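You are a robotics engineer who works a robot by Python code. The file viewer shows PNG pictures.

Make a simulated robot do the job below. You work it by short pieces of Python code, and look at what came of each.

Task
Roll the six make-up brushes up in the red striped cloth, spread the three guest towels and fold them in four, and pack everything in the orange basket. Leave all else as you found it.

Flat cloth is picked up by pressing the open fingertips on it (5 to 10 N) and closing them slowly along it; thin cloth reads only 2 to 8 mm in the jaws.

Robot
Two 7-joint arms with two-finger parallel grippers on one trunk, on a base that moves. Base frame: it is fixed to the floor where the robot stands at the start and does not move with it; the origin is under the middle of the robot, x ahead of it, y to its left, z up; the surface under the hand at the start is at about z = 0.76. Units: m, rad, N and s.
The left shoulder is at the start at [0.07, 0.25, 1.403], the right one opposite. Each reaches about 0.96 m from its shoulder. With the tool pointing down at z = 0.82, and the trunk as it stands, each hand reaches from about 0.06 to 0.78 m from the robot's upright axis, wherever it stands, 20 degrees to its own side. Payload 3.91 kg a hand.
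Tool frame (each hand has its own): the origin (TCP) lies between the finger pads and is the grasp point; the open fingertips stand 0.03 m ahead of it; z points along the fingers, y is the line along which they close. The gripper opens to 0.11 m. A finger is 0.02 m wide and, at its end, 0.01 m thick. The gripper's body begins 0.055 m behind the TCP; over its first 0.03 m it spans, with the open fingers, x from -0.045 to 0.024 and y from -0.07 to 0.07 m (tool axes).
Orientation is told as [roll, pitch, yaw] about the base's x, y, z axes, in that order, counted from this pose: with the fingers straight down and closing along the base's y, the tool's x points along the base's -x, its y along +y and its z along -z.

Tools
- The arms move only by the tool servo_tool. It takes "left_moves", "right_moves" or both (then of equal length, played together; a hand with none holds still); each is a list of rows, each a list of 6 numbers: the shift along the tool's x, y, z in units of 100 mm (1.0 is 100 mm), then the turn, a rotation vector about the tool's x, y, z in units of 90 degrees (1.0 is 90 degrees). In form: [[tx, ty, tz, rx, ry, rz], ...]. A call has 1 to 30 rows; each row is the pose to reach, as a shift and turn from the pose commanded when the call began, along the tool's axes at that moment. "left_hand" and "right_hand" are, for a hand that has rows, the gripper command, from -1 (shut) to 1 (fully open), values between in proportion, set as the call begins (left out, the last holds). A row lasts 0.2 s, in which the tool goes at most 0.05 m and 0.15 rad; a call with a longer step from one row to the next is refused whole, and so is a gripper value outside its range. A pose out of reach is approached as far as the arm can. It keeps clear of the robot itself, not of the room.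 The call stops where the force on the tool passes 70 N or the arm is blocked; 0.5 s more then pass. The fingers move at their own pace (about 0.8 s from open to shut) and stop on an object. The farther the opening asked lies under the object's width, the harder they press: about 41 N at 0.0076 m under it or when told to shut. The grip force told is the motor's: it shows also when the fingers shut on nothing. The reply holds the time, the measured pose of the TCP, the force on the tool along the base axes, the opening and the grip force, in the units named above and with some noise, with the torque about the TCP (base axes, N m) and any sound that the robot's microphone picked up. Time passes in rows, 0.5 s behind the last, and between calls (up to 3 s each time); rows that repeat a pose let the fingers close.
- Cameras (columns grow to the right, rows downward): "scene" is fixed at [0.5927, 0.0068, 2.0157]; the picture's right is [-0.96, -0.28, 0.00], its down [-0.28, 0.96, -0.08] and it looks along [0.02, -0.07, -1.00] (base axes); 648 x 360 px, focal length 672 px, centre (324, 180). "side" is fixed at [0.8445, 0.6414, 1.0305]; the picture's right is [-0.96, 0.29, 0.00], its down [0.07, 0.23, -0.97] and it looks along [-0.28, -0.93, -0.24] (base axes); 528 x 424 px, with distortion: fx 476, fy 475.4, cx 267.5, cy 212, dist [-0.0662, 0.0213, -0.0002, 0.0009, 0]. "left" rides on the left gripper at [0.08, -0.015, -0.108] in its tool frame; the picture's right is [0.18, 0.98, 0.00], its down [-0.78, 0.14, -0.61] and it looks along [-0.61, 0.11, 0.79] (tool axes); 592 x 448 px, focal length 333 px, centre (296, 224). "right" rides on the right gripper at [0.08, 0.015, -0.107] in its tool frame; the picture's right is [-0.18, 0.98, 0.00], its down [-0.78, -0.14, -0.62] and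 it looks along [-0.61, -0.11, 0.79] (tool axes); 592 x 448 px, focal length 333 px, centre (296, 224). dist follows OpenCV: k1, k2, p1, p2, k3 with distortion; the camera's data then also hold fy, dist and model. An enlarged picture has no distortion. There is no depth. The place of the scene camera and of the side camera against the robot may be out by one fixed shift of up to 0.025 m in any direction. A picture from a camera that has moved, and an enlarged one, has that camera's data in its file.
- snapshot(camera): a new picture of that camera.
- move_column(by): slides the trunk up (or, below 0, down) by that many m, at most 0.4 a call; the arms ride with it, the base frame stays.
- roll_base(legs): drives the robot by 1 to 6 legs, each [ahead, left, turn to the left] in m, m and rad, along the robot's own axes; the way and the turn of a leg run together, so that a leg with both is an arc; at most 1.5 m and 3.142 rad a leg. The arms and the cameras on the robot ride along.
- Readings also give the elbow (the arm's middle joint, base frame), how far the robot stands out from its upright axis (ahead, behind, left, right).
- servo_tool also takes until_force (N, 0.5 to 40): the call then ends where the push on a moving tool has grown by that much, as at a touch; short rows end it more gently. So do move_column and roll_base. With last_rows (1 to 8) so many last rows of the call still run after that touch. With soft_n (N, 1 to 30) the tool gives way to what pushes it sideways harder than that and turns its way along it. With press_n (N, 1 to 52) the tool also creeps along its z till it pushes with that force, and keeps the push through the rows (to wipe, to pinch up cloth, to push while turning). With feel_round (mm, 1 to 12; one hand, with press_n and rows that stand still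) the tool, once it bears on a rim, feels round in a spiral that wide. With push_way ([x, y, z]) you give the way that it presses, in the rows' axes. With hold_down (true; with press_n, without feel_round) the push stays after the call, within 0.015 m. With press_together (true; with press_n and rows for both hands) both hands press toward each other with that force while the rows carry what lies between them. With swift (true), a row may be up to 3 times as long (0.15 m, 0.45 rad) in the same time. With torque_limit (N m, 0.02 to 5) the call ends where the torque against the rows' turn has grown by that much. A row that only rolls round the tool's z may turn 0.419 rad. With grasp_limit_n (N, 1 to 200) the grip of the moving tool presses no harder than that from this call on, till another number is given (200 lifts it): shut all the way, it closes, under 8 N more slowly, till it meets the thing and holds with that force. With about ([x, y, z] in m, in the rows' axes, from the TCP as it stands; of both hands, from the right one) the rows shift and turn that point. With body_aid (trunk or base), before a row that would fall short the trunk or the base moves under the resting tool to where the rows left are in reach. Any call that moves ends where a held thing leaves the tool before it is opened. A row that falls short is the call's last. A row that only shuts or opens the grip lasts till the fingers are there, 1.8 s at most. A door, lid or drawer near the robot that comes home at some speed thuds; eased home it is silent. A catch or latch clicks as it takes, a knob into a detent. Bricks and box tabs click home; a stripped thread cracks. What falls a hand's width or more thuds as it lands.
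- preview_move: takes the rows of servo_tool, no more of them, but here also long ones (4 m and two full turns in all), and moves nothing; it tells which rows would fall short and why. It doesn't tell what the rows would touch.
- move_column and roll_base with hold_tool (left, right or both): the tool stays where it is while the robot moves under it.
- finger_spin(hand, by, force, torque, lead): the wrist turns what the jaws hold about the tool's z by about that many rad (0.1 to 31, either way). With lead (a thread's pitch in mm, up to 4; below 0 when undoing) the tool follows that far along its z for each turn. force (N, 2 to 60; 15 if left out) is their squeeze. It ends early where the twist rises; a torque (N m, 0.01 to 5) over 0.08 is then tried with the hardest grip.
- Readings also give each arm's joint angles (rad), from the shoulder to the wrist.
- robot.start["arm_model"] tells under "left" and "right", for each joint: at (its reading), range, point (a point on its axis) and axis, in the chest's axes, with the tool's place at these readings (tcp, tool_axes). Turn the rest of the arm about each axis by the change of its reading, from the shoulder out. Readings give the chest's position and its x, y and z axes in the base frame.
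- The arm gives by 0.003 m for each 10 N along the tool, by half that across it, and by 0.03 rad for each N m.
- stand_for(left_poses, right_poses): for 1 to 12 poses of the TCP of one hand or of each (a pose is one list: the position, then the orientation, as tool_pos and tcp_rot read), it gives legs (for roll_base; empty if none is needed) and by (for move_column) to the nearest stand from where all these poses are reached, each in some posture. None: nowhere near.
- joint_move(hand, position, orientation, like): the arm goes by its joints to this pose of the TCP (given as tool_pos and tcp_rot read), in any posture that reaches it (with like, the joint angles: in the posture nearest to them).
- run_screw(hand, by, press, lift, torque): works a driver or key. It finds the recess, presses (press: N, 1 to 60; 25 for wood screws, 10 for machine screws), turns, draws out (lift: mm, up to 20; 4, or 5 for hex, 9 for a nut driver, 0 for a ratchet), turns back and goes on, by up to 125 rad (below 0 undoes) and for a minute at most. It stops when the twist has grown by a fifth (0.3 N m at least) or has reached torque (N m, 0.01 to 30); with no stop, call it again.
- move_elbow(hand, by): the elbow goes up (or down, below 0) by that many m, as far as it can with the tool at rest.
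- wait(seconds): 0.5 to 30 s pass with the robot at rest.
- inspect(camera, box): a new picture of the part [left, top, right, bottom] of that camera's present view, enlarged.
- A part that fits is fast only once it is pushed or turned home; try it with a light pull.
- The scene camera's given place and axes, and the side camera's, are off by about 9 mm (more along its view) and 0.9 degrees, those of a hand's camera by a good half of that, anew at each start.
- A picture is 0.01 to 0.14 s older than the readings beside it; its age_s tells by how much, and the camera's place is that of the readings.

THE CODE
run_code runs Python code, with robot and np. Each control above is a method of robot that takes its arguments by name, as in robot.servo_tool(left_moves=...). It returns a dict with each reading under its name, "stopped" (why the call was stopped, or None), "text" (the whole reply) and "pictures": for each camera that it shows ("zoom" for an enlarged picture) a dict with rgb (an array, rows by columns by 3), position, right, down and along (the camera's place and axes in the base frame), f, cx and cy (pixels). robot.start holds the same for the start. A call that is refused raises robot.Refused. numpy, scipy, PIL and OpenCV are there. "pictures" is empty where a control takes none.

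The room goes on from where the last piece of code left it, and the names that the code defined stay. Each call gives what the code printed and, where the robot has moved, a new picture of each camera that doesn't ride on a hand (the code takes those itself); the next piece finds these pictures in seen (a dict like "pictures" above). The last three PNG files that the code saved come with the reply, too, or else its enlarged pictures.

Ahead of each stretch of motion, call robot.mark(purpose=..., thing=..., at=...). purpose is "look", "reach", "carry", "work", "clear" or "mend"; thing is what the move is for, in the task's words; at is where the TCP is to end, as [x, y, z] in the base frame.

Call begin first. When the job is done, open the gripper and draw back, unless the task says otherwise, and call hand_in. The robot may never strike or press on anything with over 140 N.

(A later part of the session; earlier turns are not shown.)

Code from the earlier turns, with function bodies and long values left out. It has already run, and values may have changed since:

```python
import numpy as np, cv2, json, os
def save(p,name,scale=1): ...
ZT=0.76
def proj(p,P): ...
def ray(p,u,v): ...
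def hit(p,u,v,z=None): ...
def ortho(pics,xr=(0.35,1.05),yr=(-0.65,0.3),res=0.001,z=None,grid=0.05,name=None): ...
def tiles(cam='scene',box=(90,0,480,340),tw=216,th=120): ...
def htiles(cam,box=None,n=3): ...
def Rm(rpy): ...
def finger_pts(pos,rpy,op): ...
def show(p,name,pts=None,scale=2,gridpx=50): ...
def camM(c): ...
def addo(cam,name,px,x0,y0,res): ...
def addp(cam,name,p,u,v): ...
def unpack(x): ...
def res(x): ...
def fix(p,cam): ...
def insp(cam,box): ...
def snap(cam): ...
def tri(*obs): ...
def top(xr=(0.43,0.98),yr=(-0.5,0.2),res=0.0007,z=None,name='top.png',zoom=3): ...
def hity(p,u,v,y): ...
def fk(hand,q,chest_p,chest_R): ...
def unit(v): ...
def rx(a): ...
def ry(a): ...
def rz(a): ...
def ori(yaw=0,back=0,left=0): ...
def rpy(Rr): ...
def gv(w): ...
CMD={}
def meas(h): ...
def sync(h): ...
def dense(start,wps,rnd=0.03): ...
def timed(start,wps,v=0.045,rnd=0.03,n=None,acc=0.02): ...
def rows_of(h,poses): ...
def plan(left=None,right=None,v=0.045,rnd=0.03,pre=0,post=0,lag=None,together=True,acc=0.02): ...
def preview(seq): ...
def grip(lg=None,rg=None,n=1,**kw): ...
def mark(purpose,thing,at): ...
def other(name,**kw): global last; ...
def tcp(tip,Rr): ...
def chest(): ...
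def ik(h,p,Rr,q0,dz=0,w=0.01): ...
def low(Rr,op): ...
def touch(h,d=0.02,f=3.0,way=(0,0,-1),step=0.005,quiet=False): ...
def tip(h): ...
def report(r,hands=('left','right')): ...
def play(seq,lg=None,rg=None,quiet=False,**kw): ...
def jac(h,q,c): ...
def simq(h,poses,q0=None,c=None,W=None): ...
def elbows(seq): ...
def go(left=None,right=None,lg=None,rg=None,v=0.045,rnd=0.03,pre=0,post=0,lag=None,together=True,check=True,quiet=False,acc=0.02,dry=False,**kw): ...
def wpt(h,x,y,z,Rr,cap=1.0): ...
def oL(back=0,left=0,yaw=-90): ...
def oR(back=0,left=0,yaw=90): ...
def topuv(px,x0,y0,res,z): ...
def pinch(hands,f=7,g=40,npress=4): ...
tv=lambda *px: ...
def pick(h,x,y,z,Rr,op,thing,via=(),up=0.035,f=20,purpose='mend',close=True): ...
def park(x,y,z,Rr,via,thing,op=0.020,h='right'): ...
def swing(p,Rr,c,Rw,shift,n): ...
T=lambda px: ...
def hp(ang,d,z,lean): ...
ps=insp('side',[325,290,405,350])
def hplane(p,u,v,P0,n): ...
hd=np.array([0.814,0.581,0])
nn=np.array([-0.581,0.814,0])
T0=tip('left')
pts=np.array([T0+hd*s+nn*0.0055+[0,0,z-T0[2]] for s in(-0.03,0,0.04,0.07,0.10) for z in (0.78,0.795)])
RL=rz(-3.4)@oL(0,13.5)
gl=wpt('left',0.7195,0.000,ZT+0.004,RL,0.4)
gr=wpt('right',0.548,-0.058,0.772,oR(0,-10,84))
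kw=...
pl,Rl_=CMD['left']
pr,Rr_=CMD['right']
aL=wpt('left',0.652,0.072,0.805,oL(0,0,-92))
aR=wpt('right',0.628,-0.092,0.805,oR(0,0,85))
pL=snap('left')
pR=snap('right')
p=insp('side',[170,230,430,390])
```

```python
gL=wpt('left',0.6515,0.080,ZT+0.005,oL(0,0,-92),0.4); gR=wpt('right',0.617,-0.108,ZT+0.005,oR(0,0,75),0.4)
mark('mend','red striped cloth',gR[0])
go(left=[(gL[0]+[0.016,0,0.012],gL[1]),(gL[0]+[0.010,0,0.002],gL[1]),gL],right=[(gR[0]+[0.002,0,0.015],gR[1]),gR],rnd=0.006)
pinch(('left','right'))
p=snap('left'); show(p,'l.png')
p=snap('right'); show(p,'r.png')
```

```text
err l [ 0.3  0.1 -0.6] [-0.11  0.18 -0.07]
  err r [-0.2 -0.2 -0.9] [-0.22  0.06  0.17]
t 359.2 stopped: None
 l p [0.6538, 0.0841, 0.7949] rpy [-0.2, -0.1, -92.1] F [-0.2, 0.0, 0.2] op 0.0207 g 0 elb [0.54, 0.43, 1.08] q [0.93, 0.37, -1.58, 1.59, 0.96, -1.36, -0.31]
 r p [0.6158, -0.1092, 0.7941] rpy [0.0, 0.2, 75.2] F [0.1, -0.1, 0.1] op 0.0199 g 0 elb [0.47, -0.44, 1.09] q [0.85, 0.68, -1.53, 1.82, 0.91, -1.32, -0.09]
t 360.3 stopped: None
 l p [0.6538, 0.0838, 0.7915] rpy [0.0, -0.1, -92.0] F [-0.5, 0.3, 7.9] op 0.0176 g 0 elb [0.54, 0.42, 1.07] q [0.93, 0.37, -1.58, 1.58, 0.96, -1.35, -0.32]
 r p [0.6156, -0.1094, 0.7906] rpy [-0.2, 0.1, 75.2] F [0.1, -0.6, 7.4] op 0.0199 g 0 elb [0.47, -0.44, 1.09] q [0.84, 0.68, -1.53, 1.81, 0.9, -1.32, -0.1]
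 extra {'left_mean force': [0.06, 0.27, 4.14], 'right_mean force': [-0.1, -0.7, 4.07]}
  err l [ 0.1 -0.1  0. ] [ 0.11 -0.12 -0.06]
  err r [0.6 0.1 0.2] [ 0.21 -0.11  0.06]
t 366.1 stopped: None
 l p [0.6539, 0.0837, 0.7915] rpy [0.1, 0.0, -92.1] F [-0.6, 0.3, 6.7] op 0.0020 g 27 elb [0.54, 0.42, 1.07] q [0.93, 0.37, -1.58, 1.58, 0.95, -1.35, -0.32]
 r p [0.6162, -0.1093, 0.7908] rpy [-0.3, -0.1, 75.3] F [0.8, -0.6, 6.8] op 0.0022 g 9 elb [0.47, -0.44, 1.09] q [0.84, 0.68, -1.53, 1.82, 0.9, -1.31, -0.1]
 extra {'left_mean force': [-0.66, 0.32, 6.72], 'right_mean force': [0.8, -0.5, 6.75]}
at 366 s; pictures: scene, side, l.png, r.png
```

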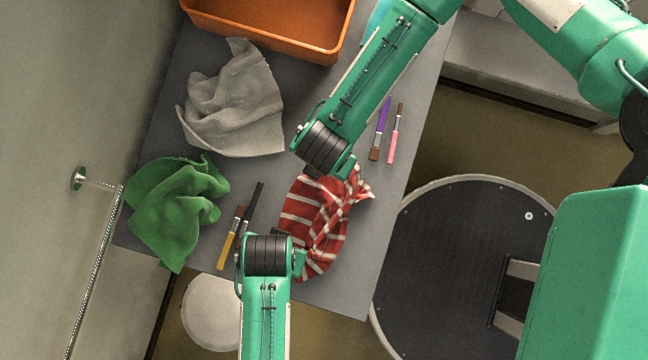

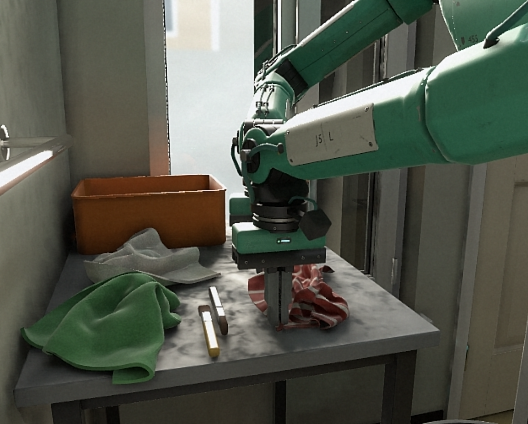

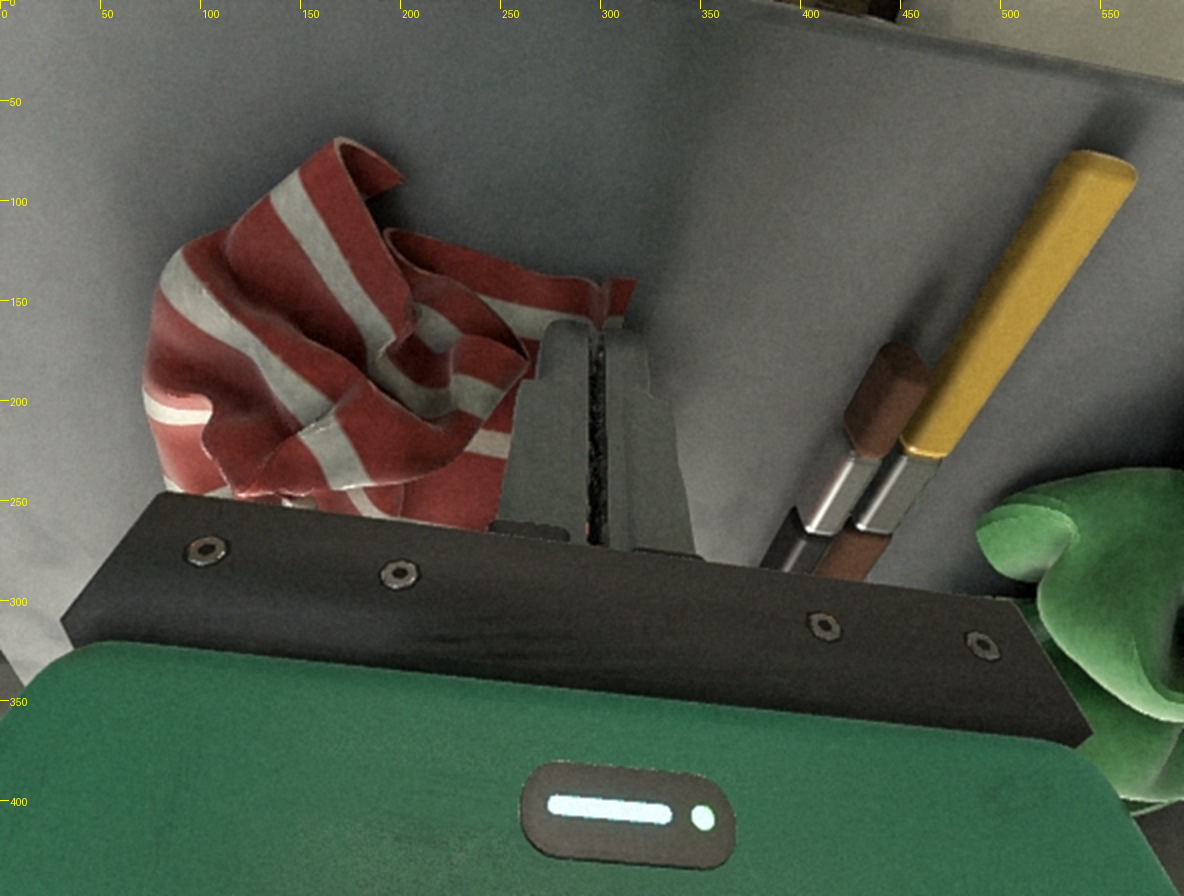

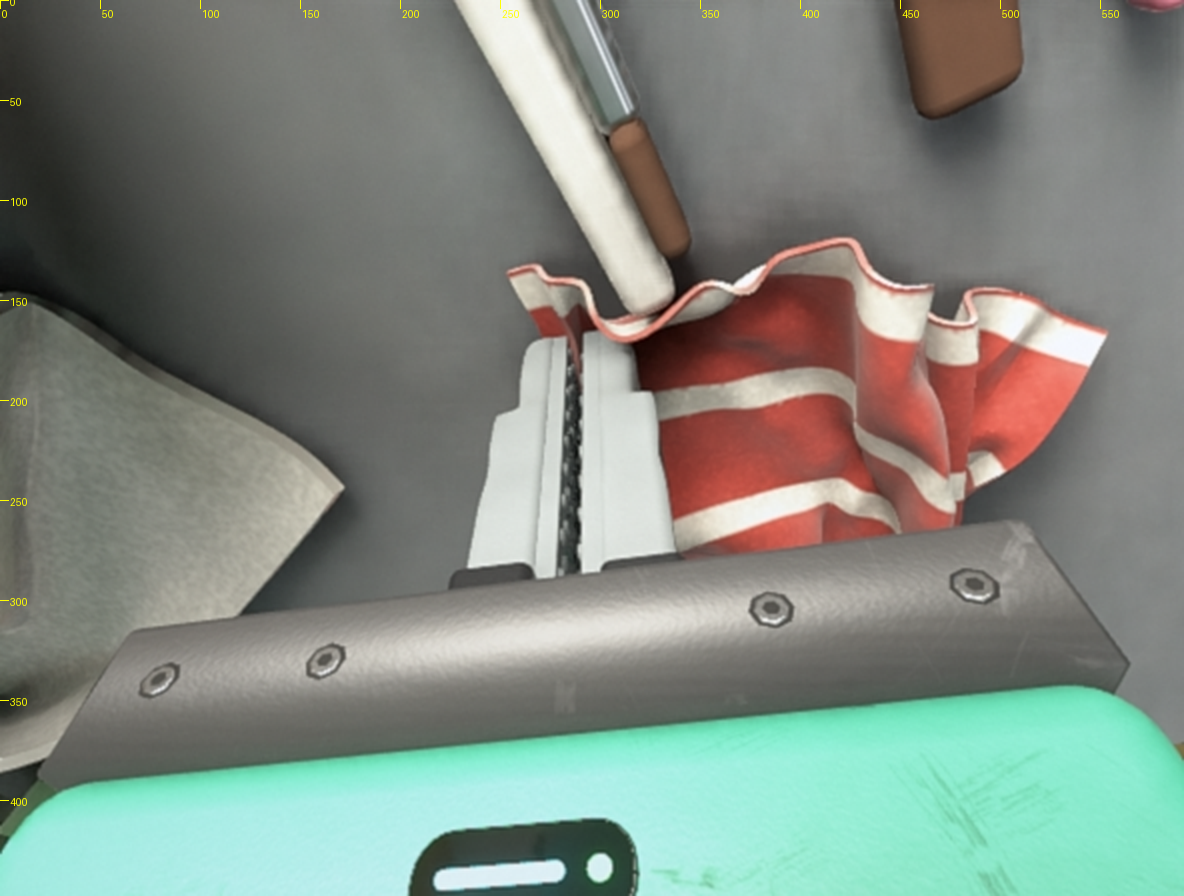

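```python
def both(x,z,back,yl=0.118,yr=-0.081,ll=0,lr=0,cap=1.0): return wpt('left',x,yl,z,oL(back,ll),cap),wpt('right',x,yr,z,oR(back,lr),cap)
a1=both(0.645,0.86,12,0.112,-0.085); a2=both(0.675,1.015,35)
kw=dict(left=[a1[0],a2[0]],right=[a1[1],a2[1]],v=0.035,rnd=0.04)
go(dry=True,**kw)
mark('mend','red striped cloth',a2[1][0])
go(**kw)
p=insp('side',[150,130,430,390]); show(p,'side.png',scale=2)
p=snap('left'); show(p,'l.png')
p=snap('right'); show(p,'r.png')
```

```text
9 every row is in reach {'left': {'ymin': np.float64(0.431), 'ymax': np.float64(0.492), 'zmin': np.float64(1.08), 'end': array([0.56, 0.49, 1.17]), 'q': array([ 1.19,  0.55, -1.51,  2.21,  0.61, -1.67,  0.01]), 'margin': array([1.77, 0.78, 0.98, 0.3 , 1.92, 0.34, 2.71])}, 'right': {'ymin': np.float64(-0.451), 'ymax': np.float64(-0.436), 'zmin': np.float64(1.092), 'end': array([ 0.52, -0.45,  1.18]), 'q': array([ 1.15,  0.73, -1.47,  2.29,  0.61, -1.61, -0.07]), 'margin': array([1.82, 1.08, 1.03, 0.22, 1.97, 0.4 , 2.83])}}
  err l [ 0.6  0.9 -3.2] [-0.29  0.34 -0.01]
  err r [ 1.  -0.1 -4. ] [-0.29  0.22  0.01]
t 368.4 stopped: None
 l p [0.6604, 0.1229, 1.0369] rpy [34.7, -0.3, -90.0] F [-0.5, 0.0, -0.1] op 0.0020 g 27 elb [0.56, 0.49, 1.17] q [1.18, 0.56, -1.5, 2.22, 0.61, -1.68, 0.01]
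 r p [0.6578, -0.0821, 1.0356] rpy [-34.8, 0.3, 90.0] F [-0.2, 0.0, -1.4] op 0.0022 g 9 elb [0.52, -0.45, 1.17] q [1.14, 0.72, -1.46, 2.3, 0.59, -1.62, -0.07]
at 371 s; pictures: scene, side, side.png, l.png, r.png
```

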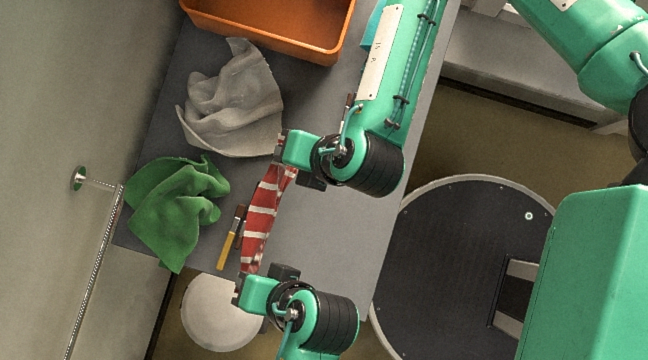

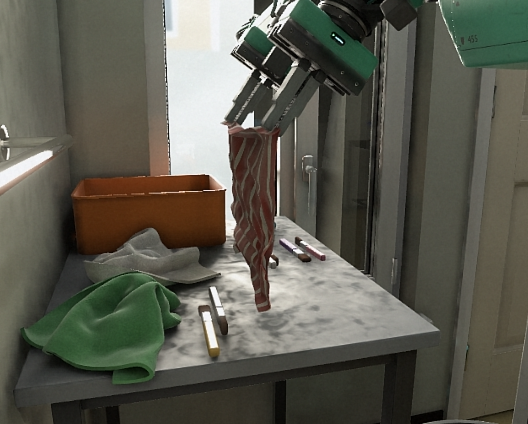

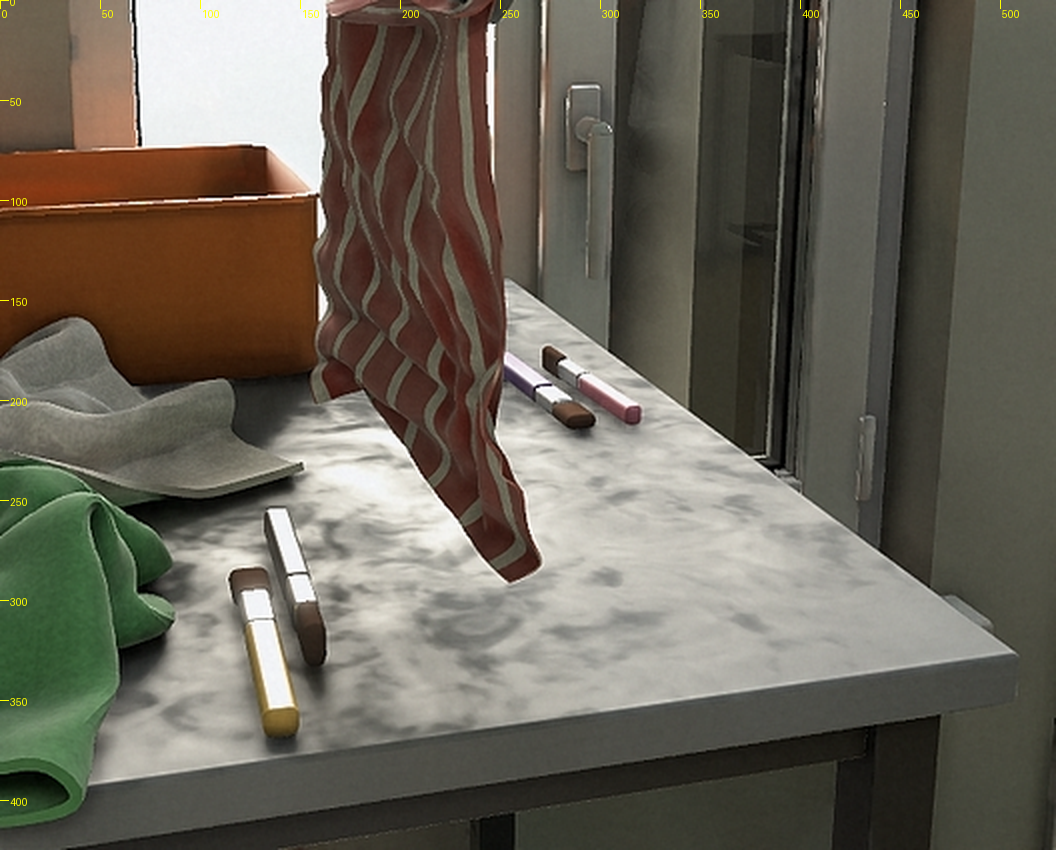

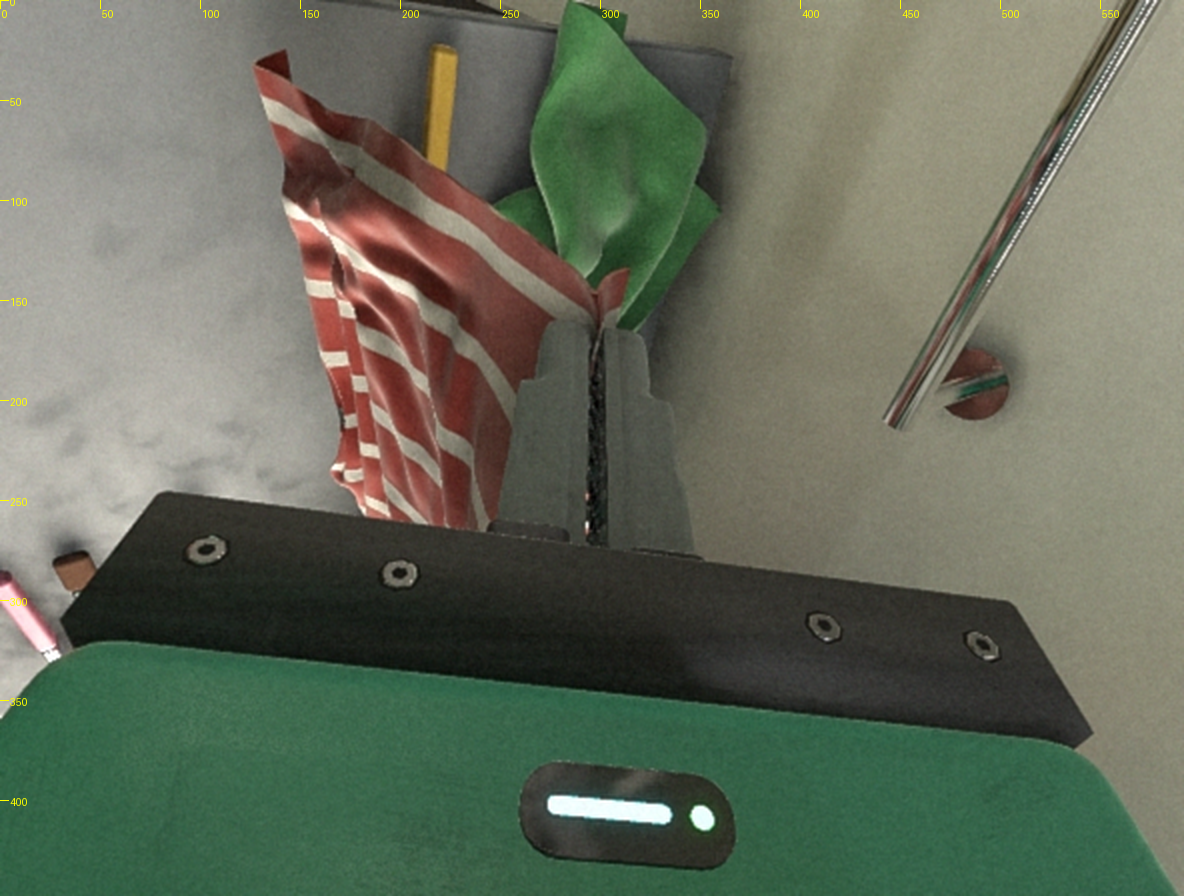

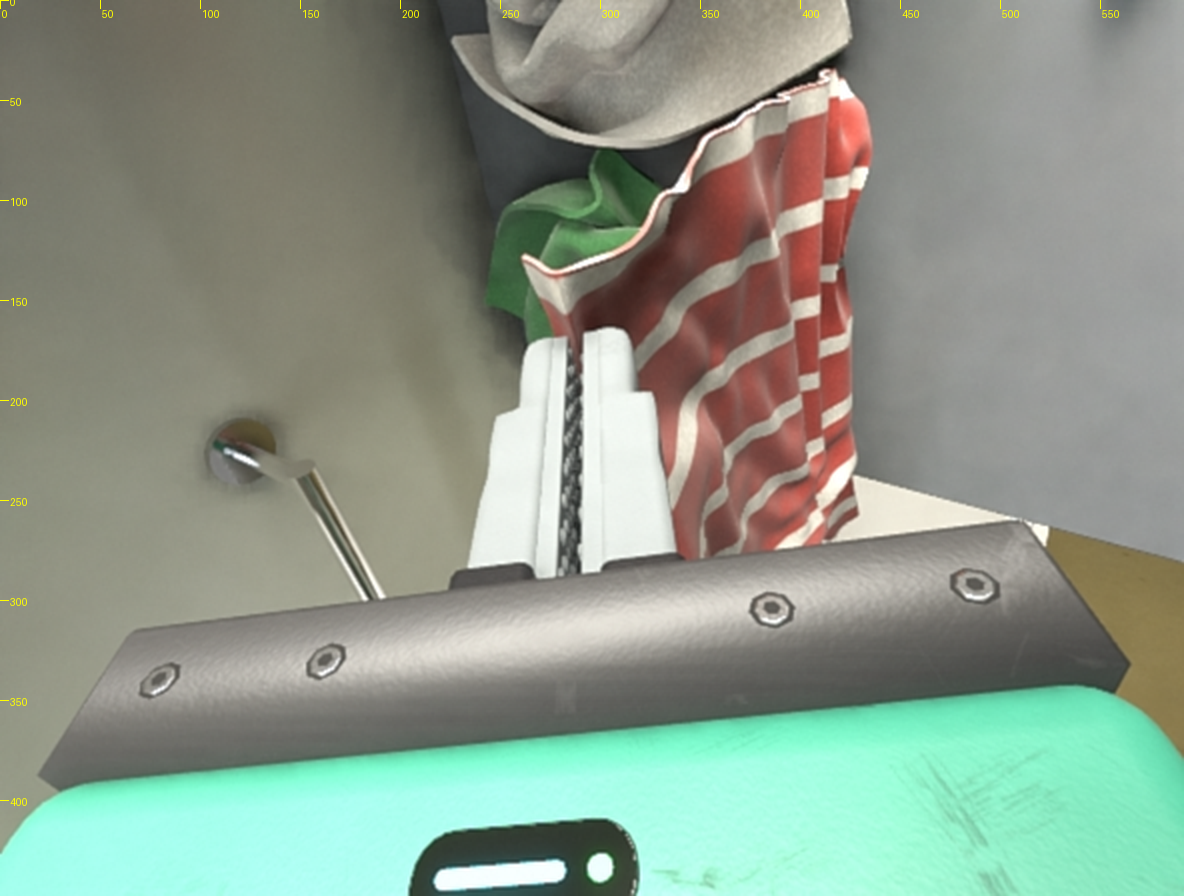

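```python
def dry2(pts,**kw):
    A=[both(*q) for q in pts]
    try: go(left=[a[0] for a in A],right=[a[1] for a in A],dry=True,**kw)
    except Exception as e: print('ERR',e)
dry2([(0.725,0.995,30),(0.70,0.95,28),(0.53,0.795,28),(0.487,0.772,28)])
dry2([(0.725,0.995,30),(0.70,0.95,28),(0.53,0.795,20),(0.487,0.772,15)])
dry2([(0.48,1.0,0),(0.50,0.95,0),(0.66,0.79,-5),(0.695,0.768,-10)])
```

```text
11 every row is in reach {'left': {'ymin': np.float64(0.48), 'ymax': np.float64(0.492), 'zmin': np.float64(1.028), 'end': array([0.46, 0.48, 1.03]), 'q': array([ 0.71,  0.51, -1.87,  2.13,  0.07, -1.57,  0.26]), 'margin': array([1.79, 0.91, 0.69, 0.34, 2.18, 0.36, 2.74])}, 'right': {'ymin': np.float64(-0.449), 'ymax': np.float64(-0.442), 'zmin': np.float64(1.044), 'end': array([ 0.42, -0.44,  1.04]), 'q': array([ 0.64,  0.7 , -1.81,  2.19, -0.01, -1.48,  0.19]), 'margin': array([1.79, 1.1 , 0.75, 0.27, 2.18, 0.43, 2.82])}}
10 every row is in reach {'left': {'ymin': np.float64(0.486), 'ymax': np.float64(0.492), 'zmin': np.float64(1.042), 'end': array([0.47, 0.49, 1.04]), 'q': array([ 0.75,  0.53, -1.78,  2.11,  0.38, -1.5 ,  0.16]), 'margin': array([1.79, 0.93, 0.79, 0.35, 2.17, 0.36, 2.84])}, 'right': {'ymin': np.float64(-0.449), 'ymax': np.float64(-0.443), 'zmin': np.float64(1.059), 'end': array([ 0.43, -0.44,  1.06]), 'q': array([ 0.7 ,  0.71, -1.74,  2.18,  0.33, -1.43,  0.08]), 'margin': array([1.83, 1.1 , 0.83, 0.27, 2.17, 0.43, 2.84])}}
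14 every row is in reach {'left': {'ymin': np.float64(0.423), 'ymax': np.float64(0.492), 'zmin': np.float64(1.08), 'end': array([0.54, 0.42, 1.08]), 'q': array([ 0.94,  0.36, -1.46,  1.37,  1.16, -1.43, -0.56]), 'margin': array([1.79, 0.76, 1.07, 0.14, 1.7 , 0.16, 2.45])}, 'right': {'ymin': np.float64(-0.451), 'ymax': np.float64(-0.37), 'zmin': np.float64(1.09), 'end': array([ 0.52, -0.37,  1.09]), 'q': array([ 0.94,  0.49, -1.47,  1.44,  1.18, -1.41, -0.61]), 'margin': array([1.84, 0.89, 1.09, 0.05, 1.68, 0.23, 2.39])}}
at 376 s; pictures: scene, side
```

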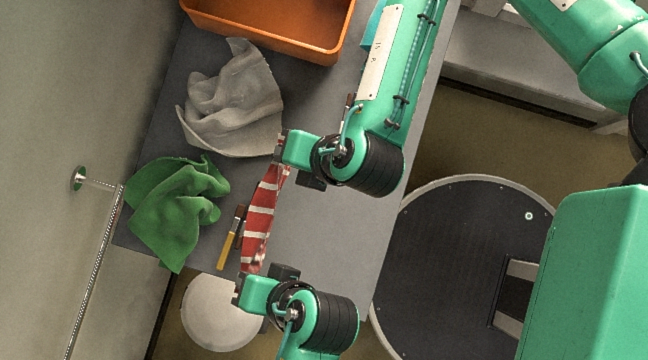

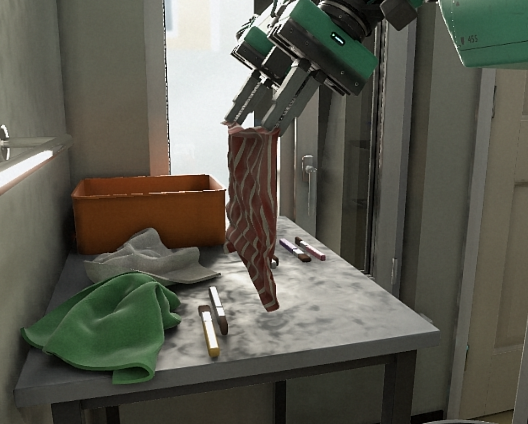

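```python
for b in (0,-8,-15):
    dry2([(0.55,1.01,10),(0.468,0.995,b),(0.49,0.955,b),(0.66,0.785,-5),(0.693,0.768,-8)],v=0.035)
```

```text
17 every row is in reach {'left': {'ymin': np.float64(0.428), 'ymax': np.float64(0.492), 'zmin': np.float64(1.08), 'end': array([0.54, 0.43, 1.08]), 'q': array([ 0.94,  0.37, -1.48,  1.41,  1.13, -1.41, -0.53]), 'margin': array([1.79, 0.78, 1.07, 0.12, 1.72, 0.16, 2.48])}, 'right': {'ymin': np.float64(-0.451), 'ymax': np.float64(-0.375), 'zmin': np.float64(1.09), 'end': array([ 0.52, -0.38,  1.09]), 'q': array([ 0.93,  0.5 , -1.47,  1.48,  1.15, -1.39, -0.58]), 'margin': array([1.83, 0.9 , 1.08, 0.03, 1.71, 0.23, 2.42])}}
18 every row is in reach {'left': {'ymin': np.float64(0.428), 'ymax': np.float64(0.492), 'zmin': np.float64(1.078), 'end': array([0.54, 0.43, 1.08]), 'q': array([ 0.93,  0.37, -1.46,  1.41,  1.12, -1.42, -0.53]), 'margin': array([1.79, 0.78, 1.07, 0.17, 1.58, 0.18, 2.47])}, 'right': {'ymin': np.float64(-0.451), 'ymax': np.float64(-0.375), 'zmin': np.float64(1.089), 'end': array([ 0.52, -0.38,  1.09]), 'q': array([ 0.93,  0.5 , -1.46,  1.48,  1.14, -1.39, -0.58]), 'margin': array([1.83, 0.9 , 1.09, 0.08, 1.57, 0.24, 2.42])}}
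19 every row is in reach {'left': {'ymin': np.float64(0.427), 'ymax': np.float64(0.492), 'zmin': np.float64(1.076), 'end': array([0.54, 0.43, 1.08]), 'q': array([ 0.92,  0.37, -1.45,  1.41,  1.12, -1.42, -0.53]), 'margin': array([1.79, 0.77, 1.07, 0.19, 1.48, 0.18, 2.47])}, 'right': {'ymin': np.float64(-0.451), 'ymax': np.float64(-0.375), 'zmin': np.float64(1.087), 'end': array([ 0.52, -0.37,  1.09]), 'q': array([ 0.92,  0.5 , -1.46,  1.48,  1.14, -1.4 , -0.58]), 'margin': array([1.83, 0.9 , 1.1 , 0.11, 1.45, 0.24, 2.42])}}
at 377 s; pictures: scene, side
```

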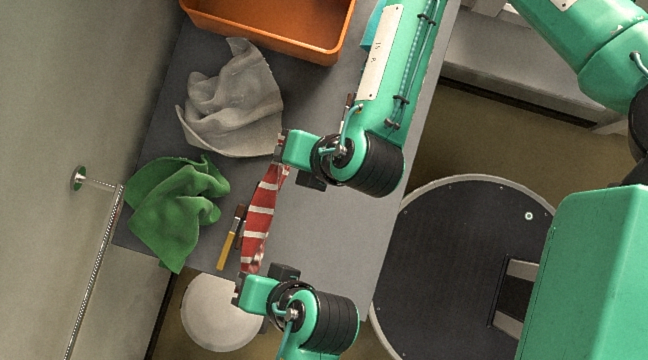

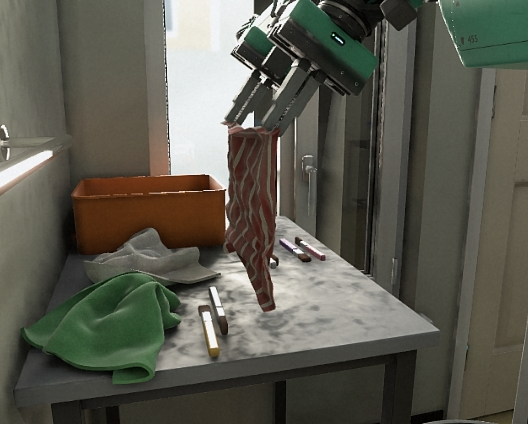

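```python
def go2(pts,**kw):
    A=[both(*q) for q in pts]
    return go(left=[a[0] for a in A],right=[a[1] for a in A],**kw)
mark('mend','red striped cloth',both(0.69,0.768,-8)[1][0])
go2([(0.55,1.008,10),(0.468,0.992,-10)],v=0.03,acc=0.01,quiet=True)
go2([(0.50,0.945,-10),(0.64,0.805,-8),(0.690,0.768,-6,0.118,-0.081,0,0,0.6)],v=0.032)
top((0.44,0.80),(-0.2,0.22),0.0004,0.765,name='top.png',zoom=6)
p=insp('side',[170,230,450,400]); show(p,'side.png',scale=2)
```

```text
err l [-1.7 -0.3 -1.4] [-0.11  0.19  0.1 ]
  err r [-0.8 -1.7 -1.7] [-0.11  0.42 -0.22]
t 383.3 stopped: None
 l p [0.6934, 0.1217, 0.7969] rpy [-6.2, -0.1, -89.9] F [-0.2, 0.4, 0.3] op 0.0020 g 26 elb [0.55, 0.44, 1.1] q [1.0, 0.4, -1.59, 1.46, 1.16, -1.33, -0.45]
 r p [0.6913, -0.0837, 0.7961] rpy [6.4, 0.1, 89.8] F [-0.2, -0.2, 0.2] op 0.0022 g 9 elb [0.52, -0.38, 1.09] q [0.92, 0.52, -1.47, 1.53, 1.1, -1.38, -0.54]
at 383 s; pictures: scene, side, top.png, side.png
```

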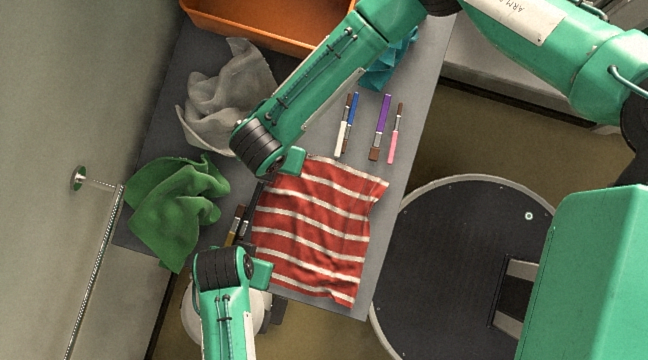

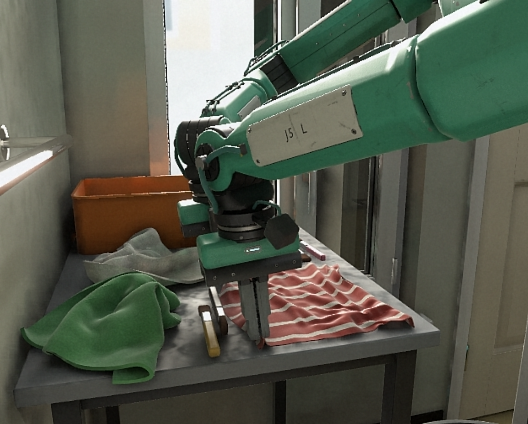

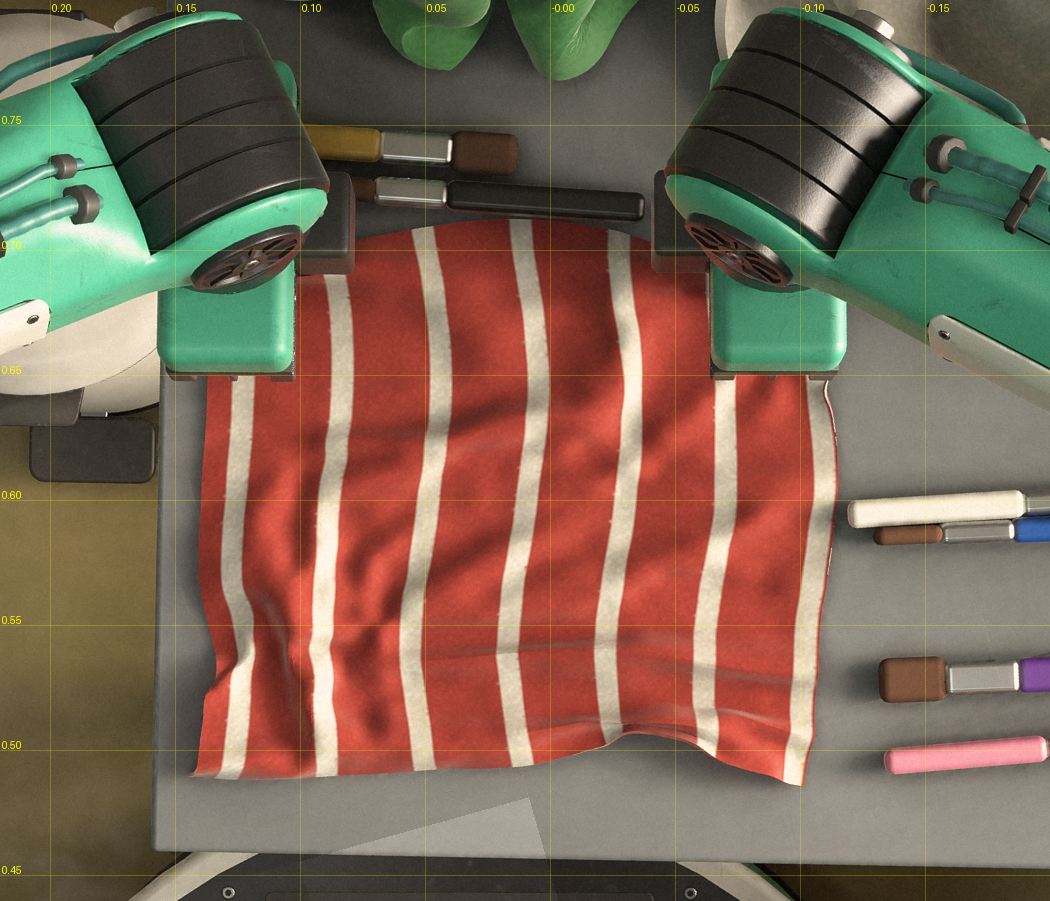

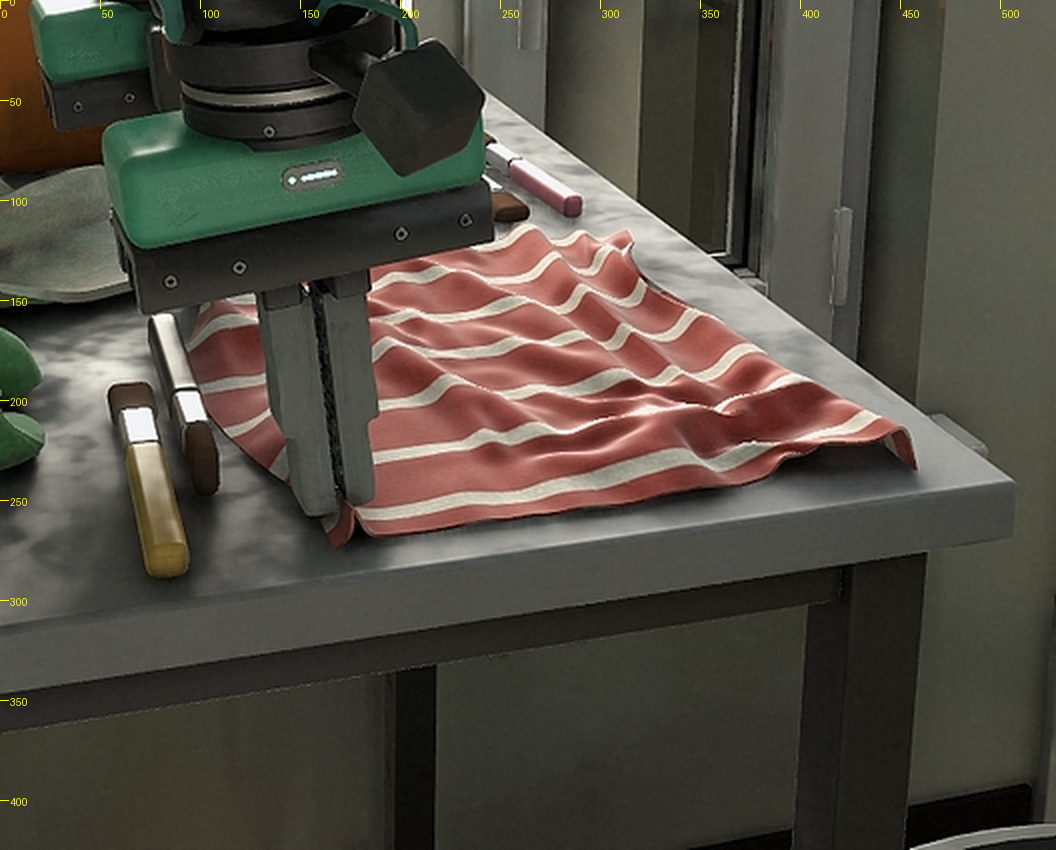

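```python
grip(lg=0.016,rg=0.016,quiet=True)
pl,Rl_=CMD['left']; pr,Rr_=CMD['right']
RL=oL(0,0,-93.4); RR=oR(0,8,93)
gl=wpt('left',0.7445,0.118,0.7665,RL,0.4); gr=wpt('right',0.5157,-0.192,0.7645,RR,0.4)
kw=dict(left=[(pl+[0,0,0.035],Rl_),(gl[0]+[0,0,0.03],RL)],right=[(pr+[0,0,0.04],Rr_),(gr[0]+[0,0,0.035],RR)],rnd=0.02)
go(dry=True,**kw)
mark('reach','pink and purple make-up brushes',gr[0])
go(**kw)
pL=snap('left'); pR=snap('right')
ortho([pL],(0.68,0.80),(0.02,0.18),0.0002,z=0.772,grid=0.01,name='ol.png')
ortho([pR],(0.47,0.62),(-0.28,-0.10),0.0002,z=0.772,grid=0.01,name='or.png')
top((0.44,0.80),(-0.2,0.22),0.0004,0.765,name='top.png',zoom=6)
```

```text
8 every row is in reach {'left': {'ymin': np.float64(0.428), 'ymax': np.float64(0.44), 'zmin': np.float64(1.102), 'end': array([0.56, 0.43, 1.12]), 'q': array([ 1.07,  0.37, -1.58,  1.4 ,  1.13, -1.31, -0.54]), 'margin': array([1.9 , 0.78, 0.97, 1.02, 1.68, 0.64, 2.46])}, 'right': {'ymin': np.float64(-0.504), 'ymax': np.float64(-0.384), 'zmin': np.float64(1.093), 'end': array([ 0.42, -0.5 ,  1.12]), 'q': array([ 0.81,  0.91, -1.61,  2.15,  0.78, -1.45, -0.28]), 'margin': array([1.96, 0.93, 0.96, 0.37, 1.74, 0.55, 2.46])}}
  err l [ 0.4 -0.2 -0.6] [-0.21  0.41  0.12]
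  err r [-0.9  0.5  1.1] [-0.33  0.25 -0.19]
t 386.0 stopped: None
 l p [0.7469, 0.1218, 0.8264] rpy [-0.4, -0.2, -93.3] F [-0.3, 0.4, 0.2] op 0.0160 g 0 elb [0.56, 0.43, 1.12] q [1.06, 0.38, -1.57, 1.41, 1.13, -1.32, -0.55]
 r p [0.5138, -0.1883, 0.8303] rpy [0.7, 8.3, 92.9] F [0.1, -0.2, -0.3] op 0.0162 g 0 elb [0.42, -0.5, 1.12] q [0.81, 0.91, -1.61, 2.15, 0.78, -1.47, -0.26]
at 386 s; pictures: scene, side, ol.png, or.png, top.png
```

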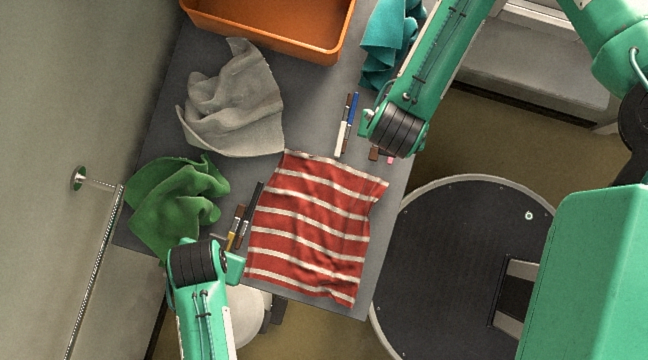

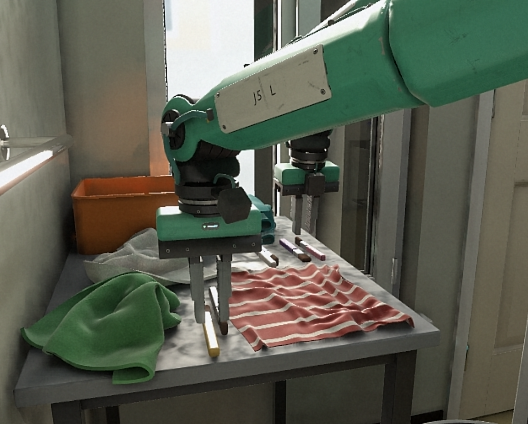

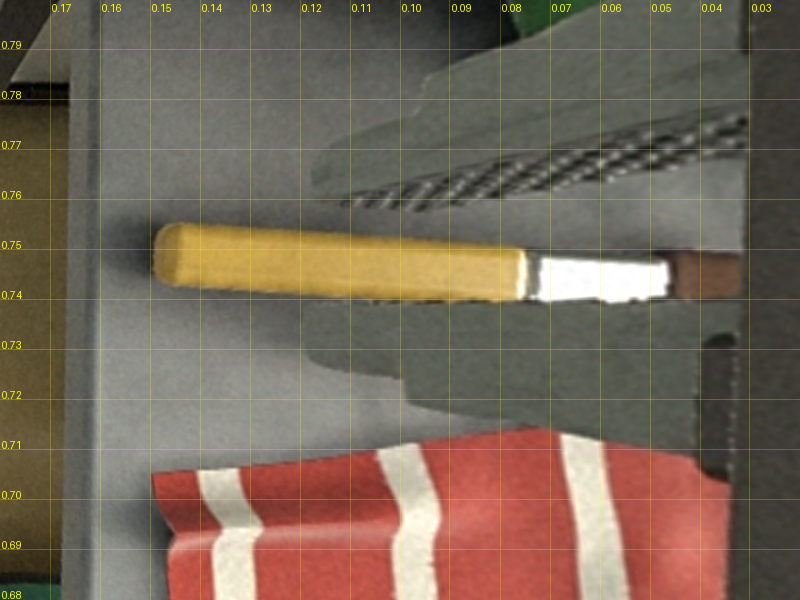

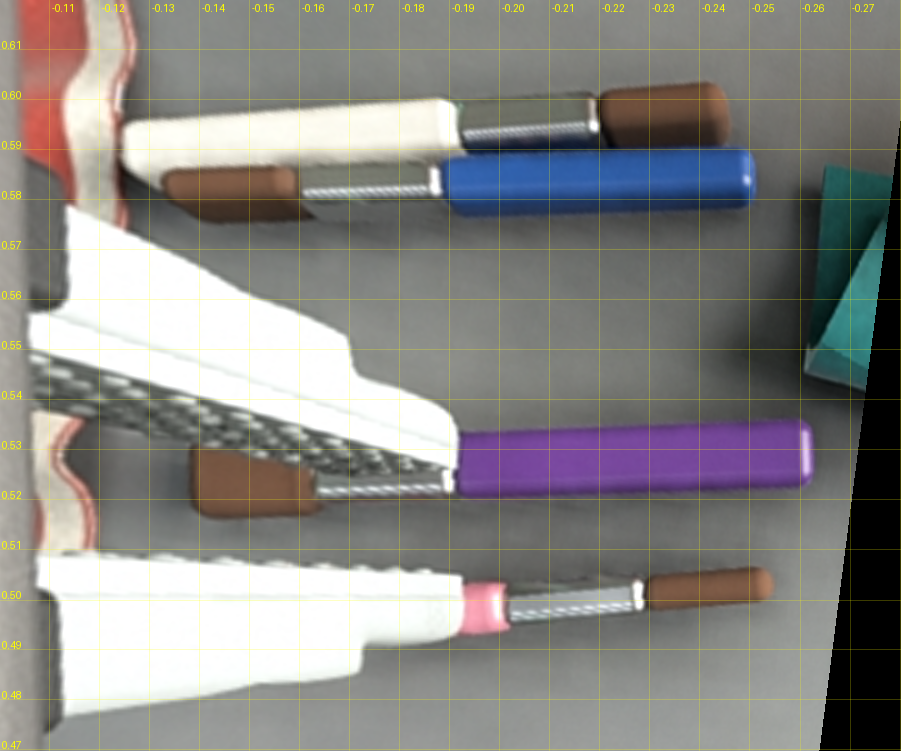

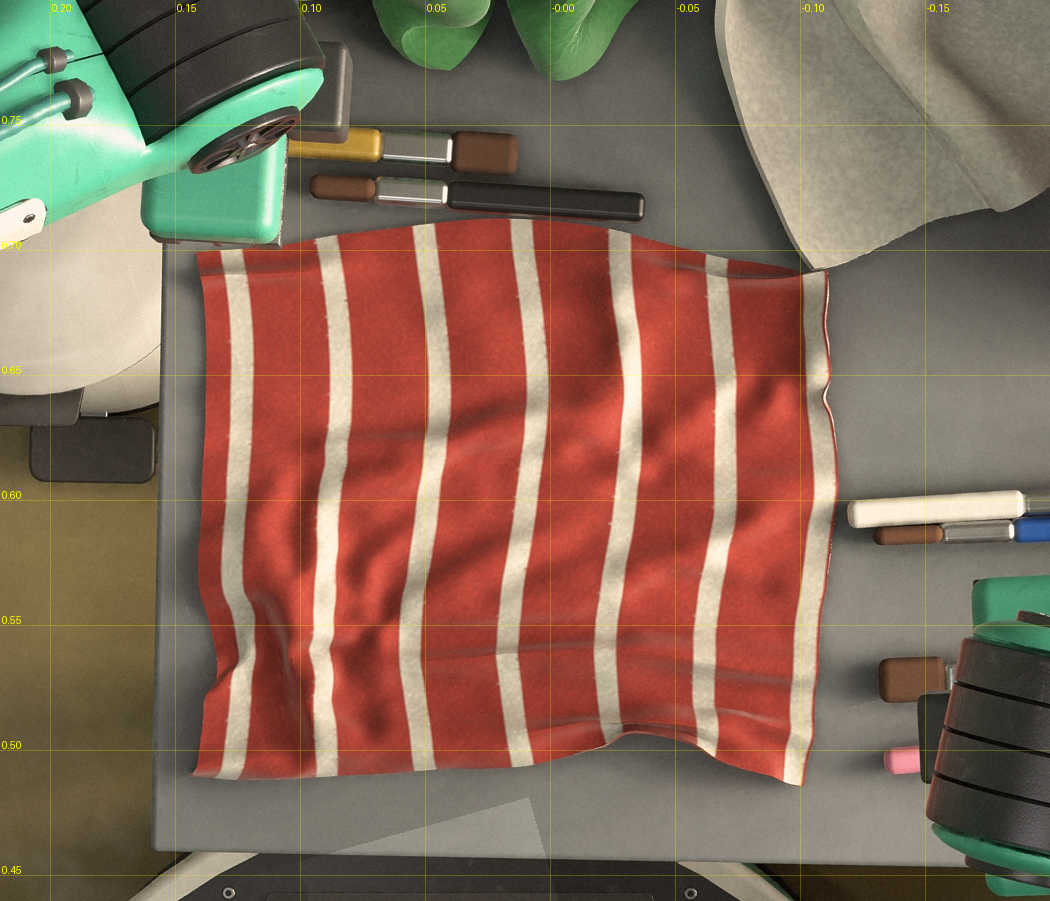

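```python
gl=wpt('left',0.746,0.119,0.7665,RL,0.4); gr=wpt('right',0.5145,-0.195,0.7645,RR,0.4)
go(left=[gl],right=[gr],lg=0.024,rg=0.056,pre=1,v=0.02,quiet=True)
grip(lg=0,rg=0,grasp_limit_n=25)
p=snap('right'); show(p,'r.png')
p=snap('left'); show(p,'l.png')
```

```text
err l [0.  0.2 0.3] [0.13 0.28 0.12]
  err r [0.  0.3 0.5] [-0.1   0.26 -0.19]
t 393.3 stopped: None
 l p [0.7476, 0.1231, 0.7976] rpy [-0.3, 0.1, -93.3] F [-0.3, 0.2, 0.3] op 0.0120 g 23 elb [0.56, 0.42, 1.11] q [1.03, 0.36, -1.58, 1.34, 1.1, -1.28, -0.57]
 r p [0.5138, -0.1924, 0.7946] rpy [0.7, 8.1, 92.9] F [0.5, 0.0, 2.1] op 0.0241 g 23 elb [0.41, -0.5, 1.11] q [0.76, 0.89, -1.62, 2.08, 0.74, -1.4, -0.28]
 extra {'left_mean force': [-0.28, 0.18, 0.38], 'right_mean force': [0.18, -0.05, 1.45]}
at 394 s; pictures: scene, side, r.png, l.png
```

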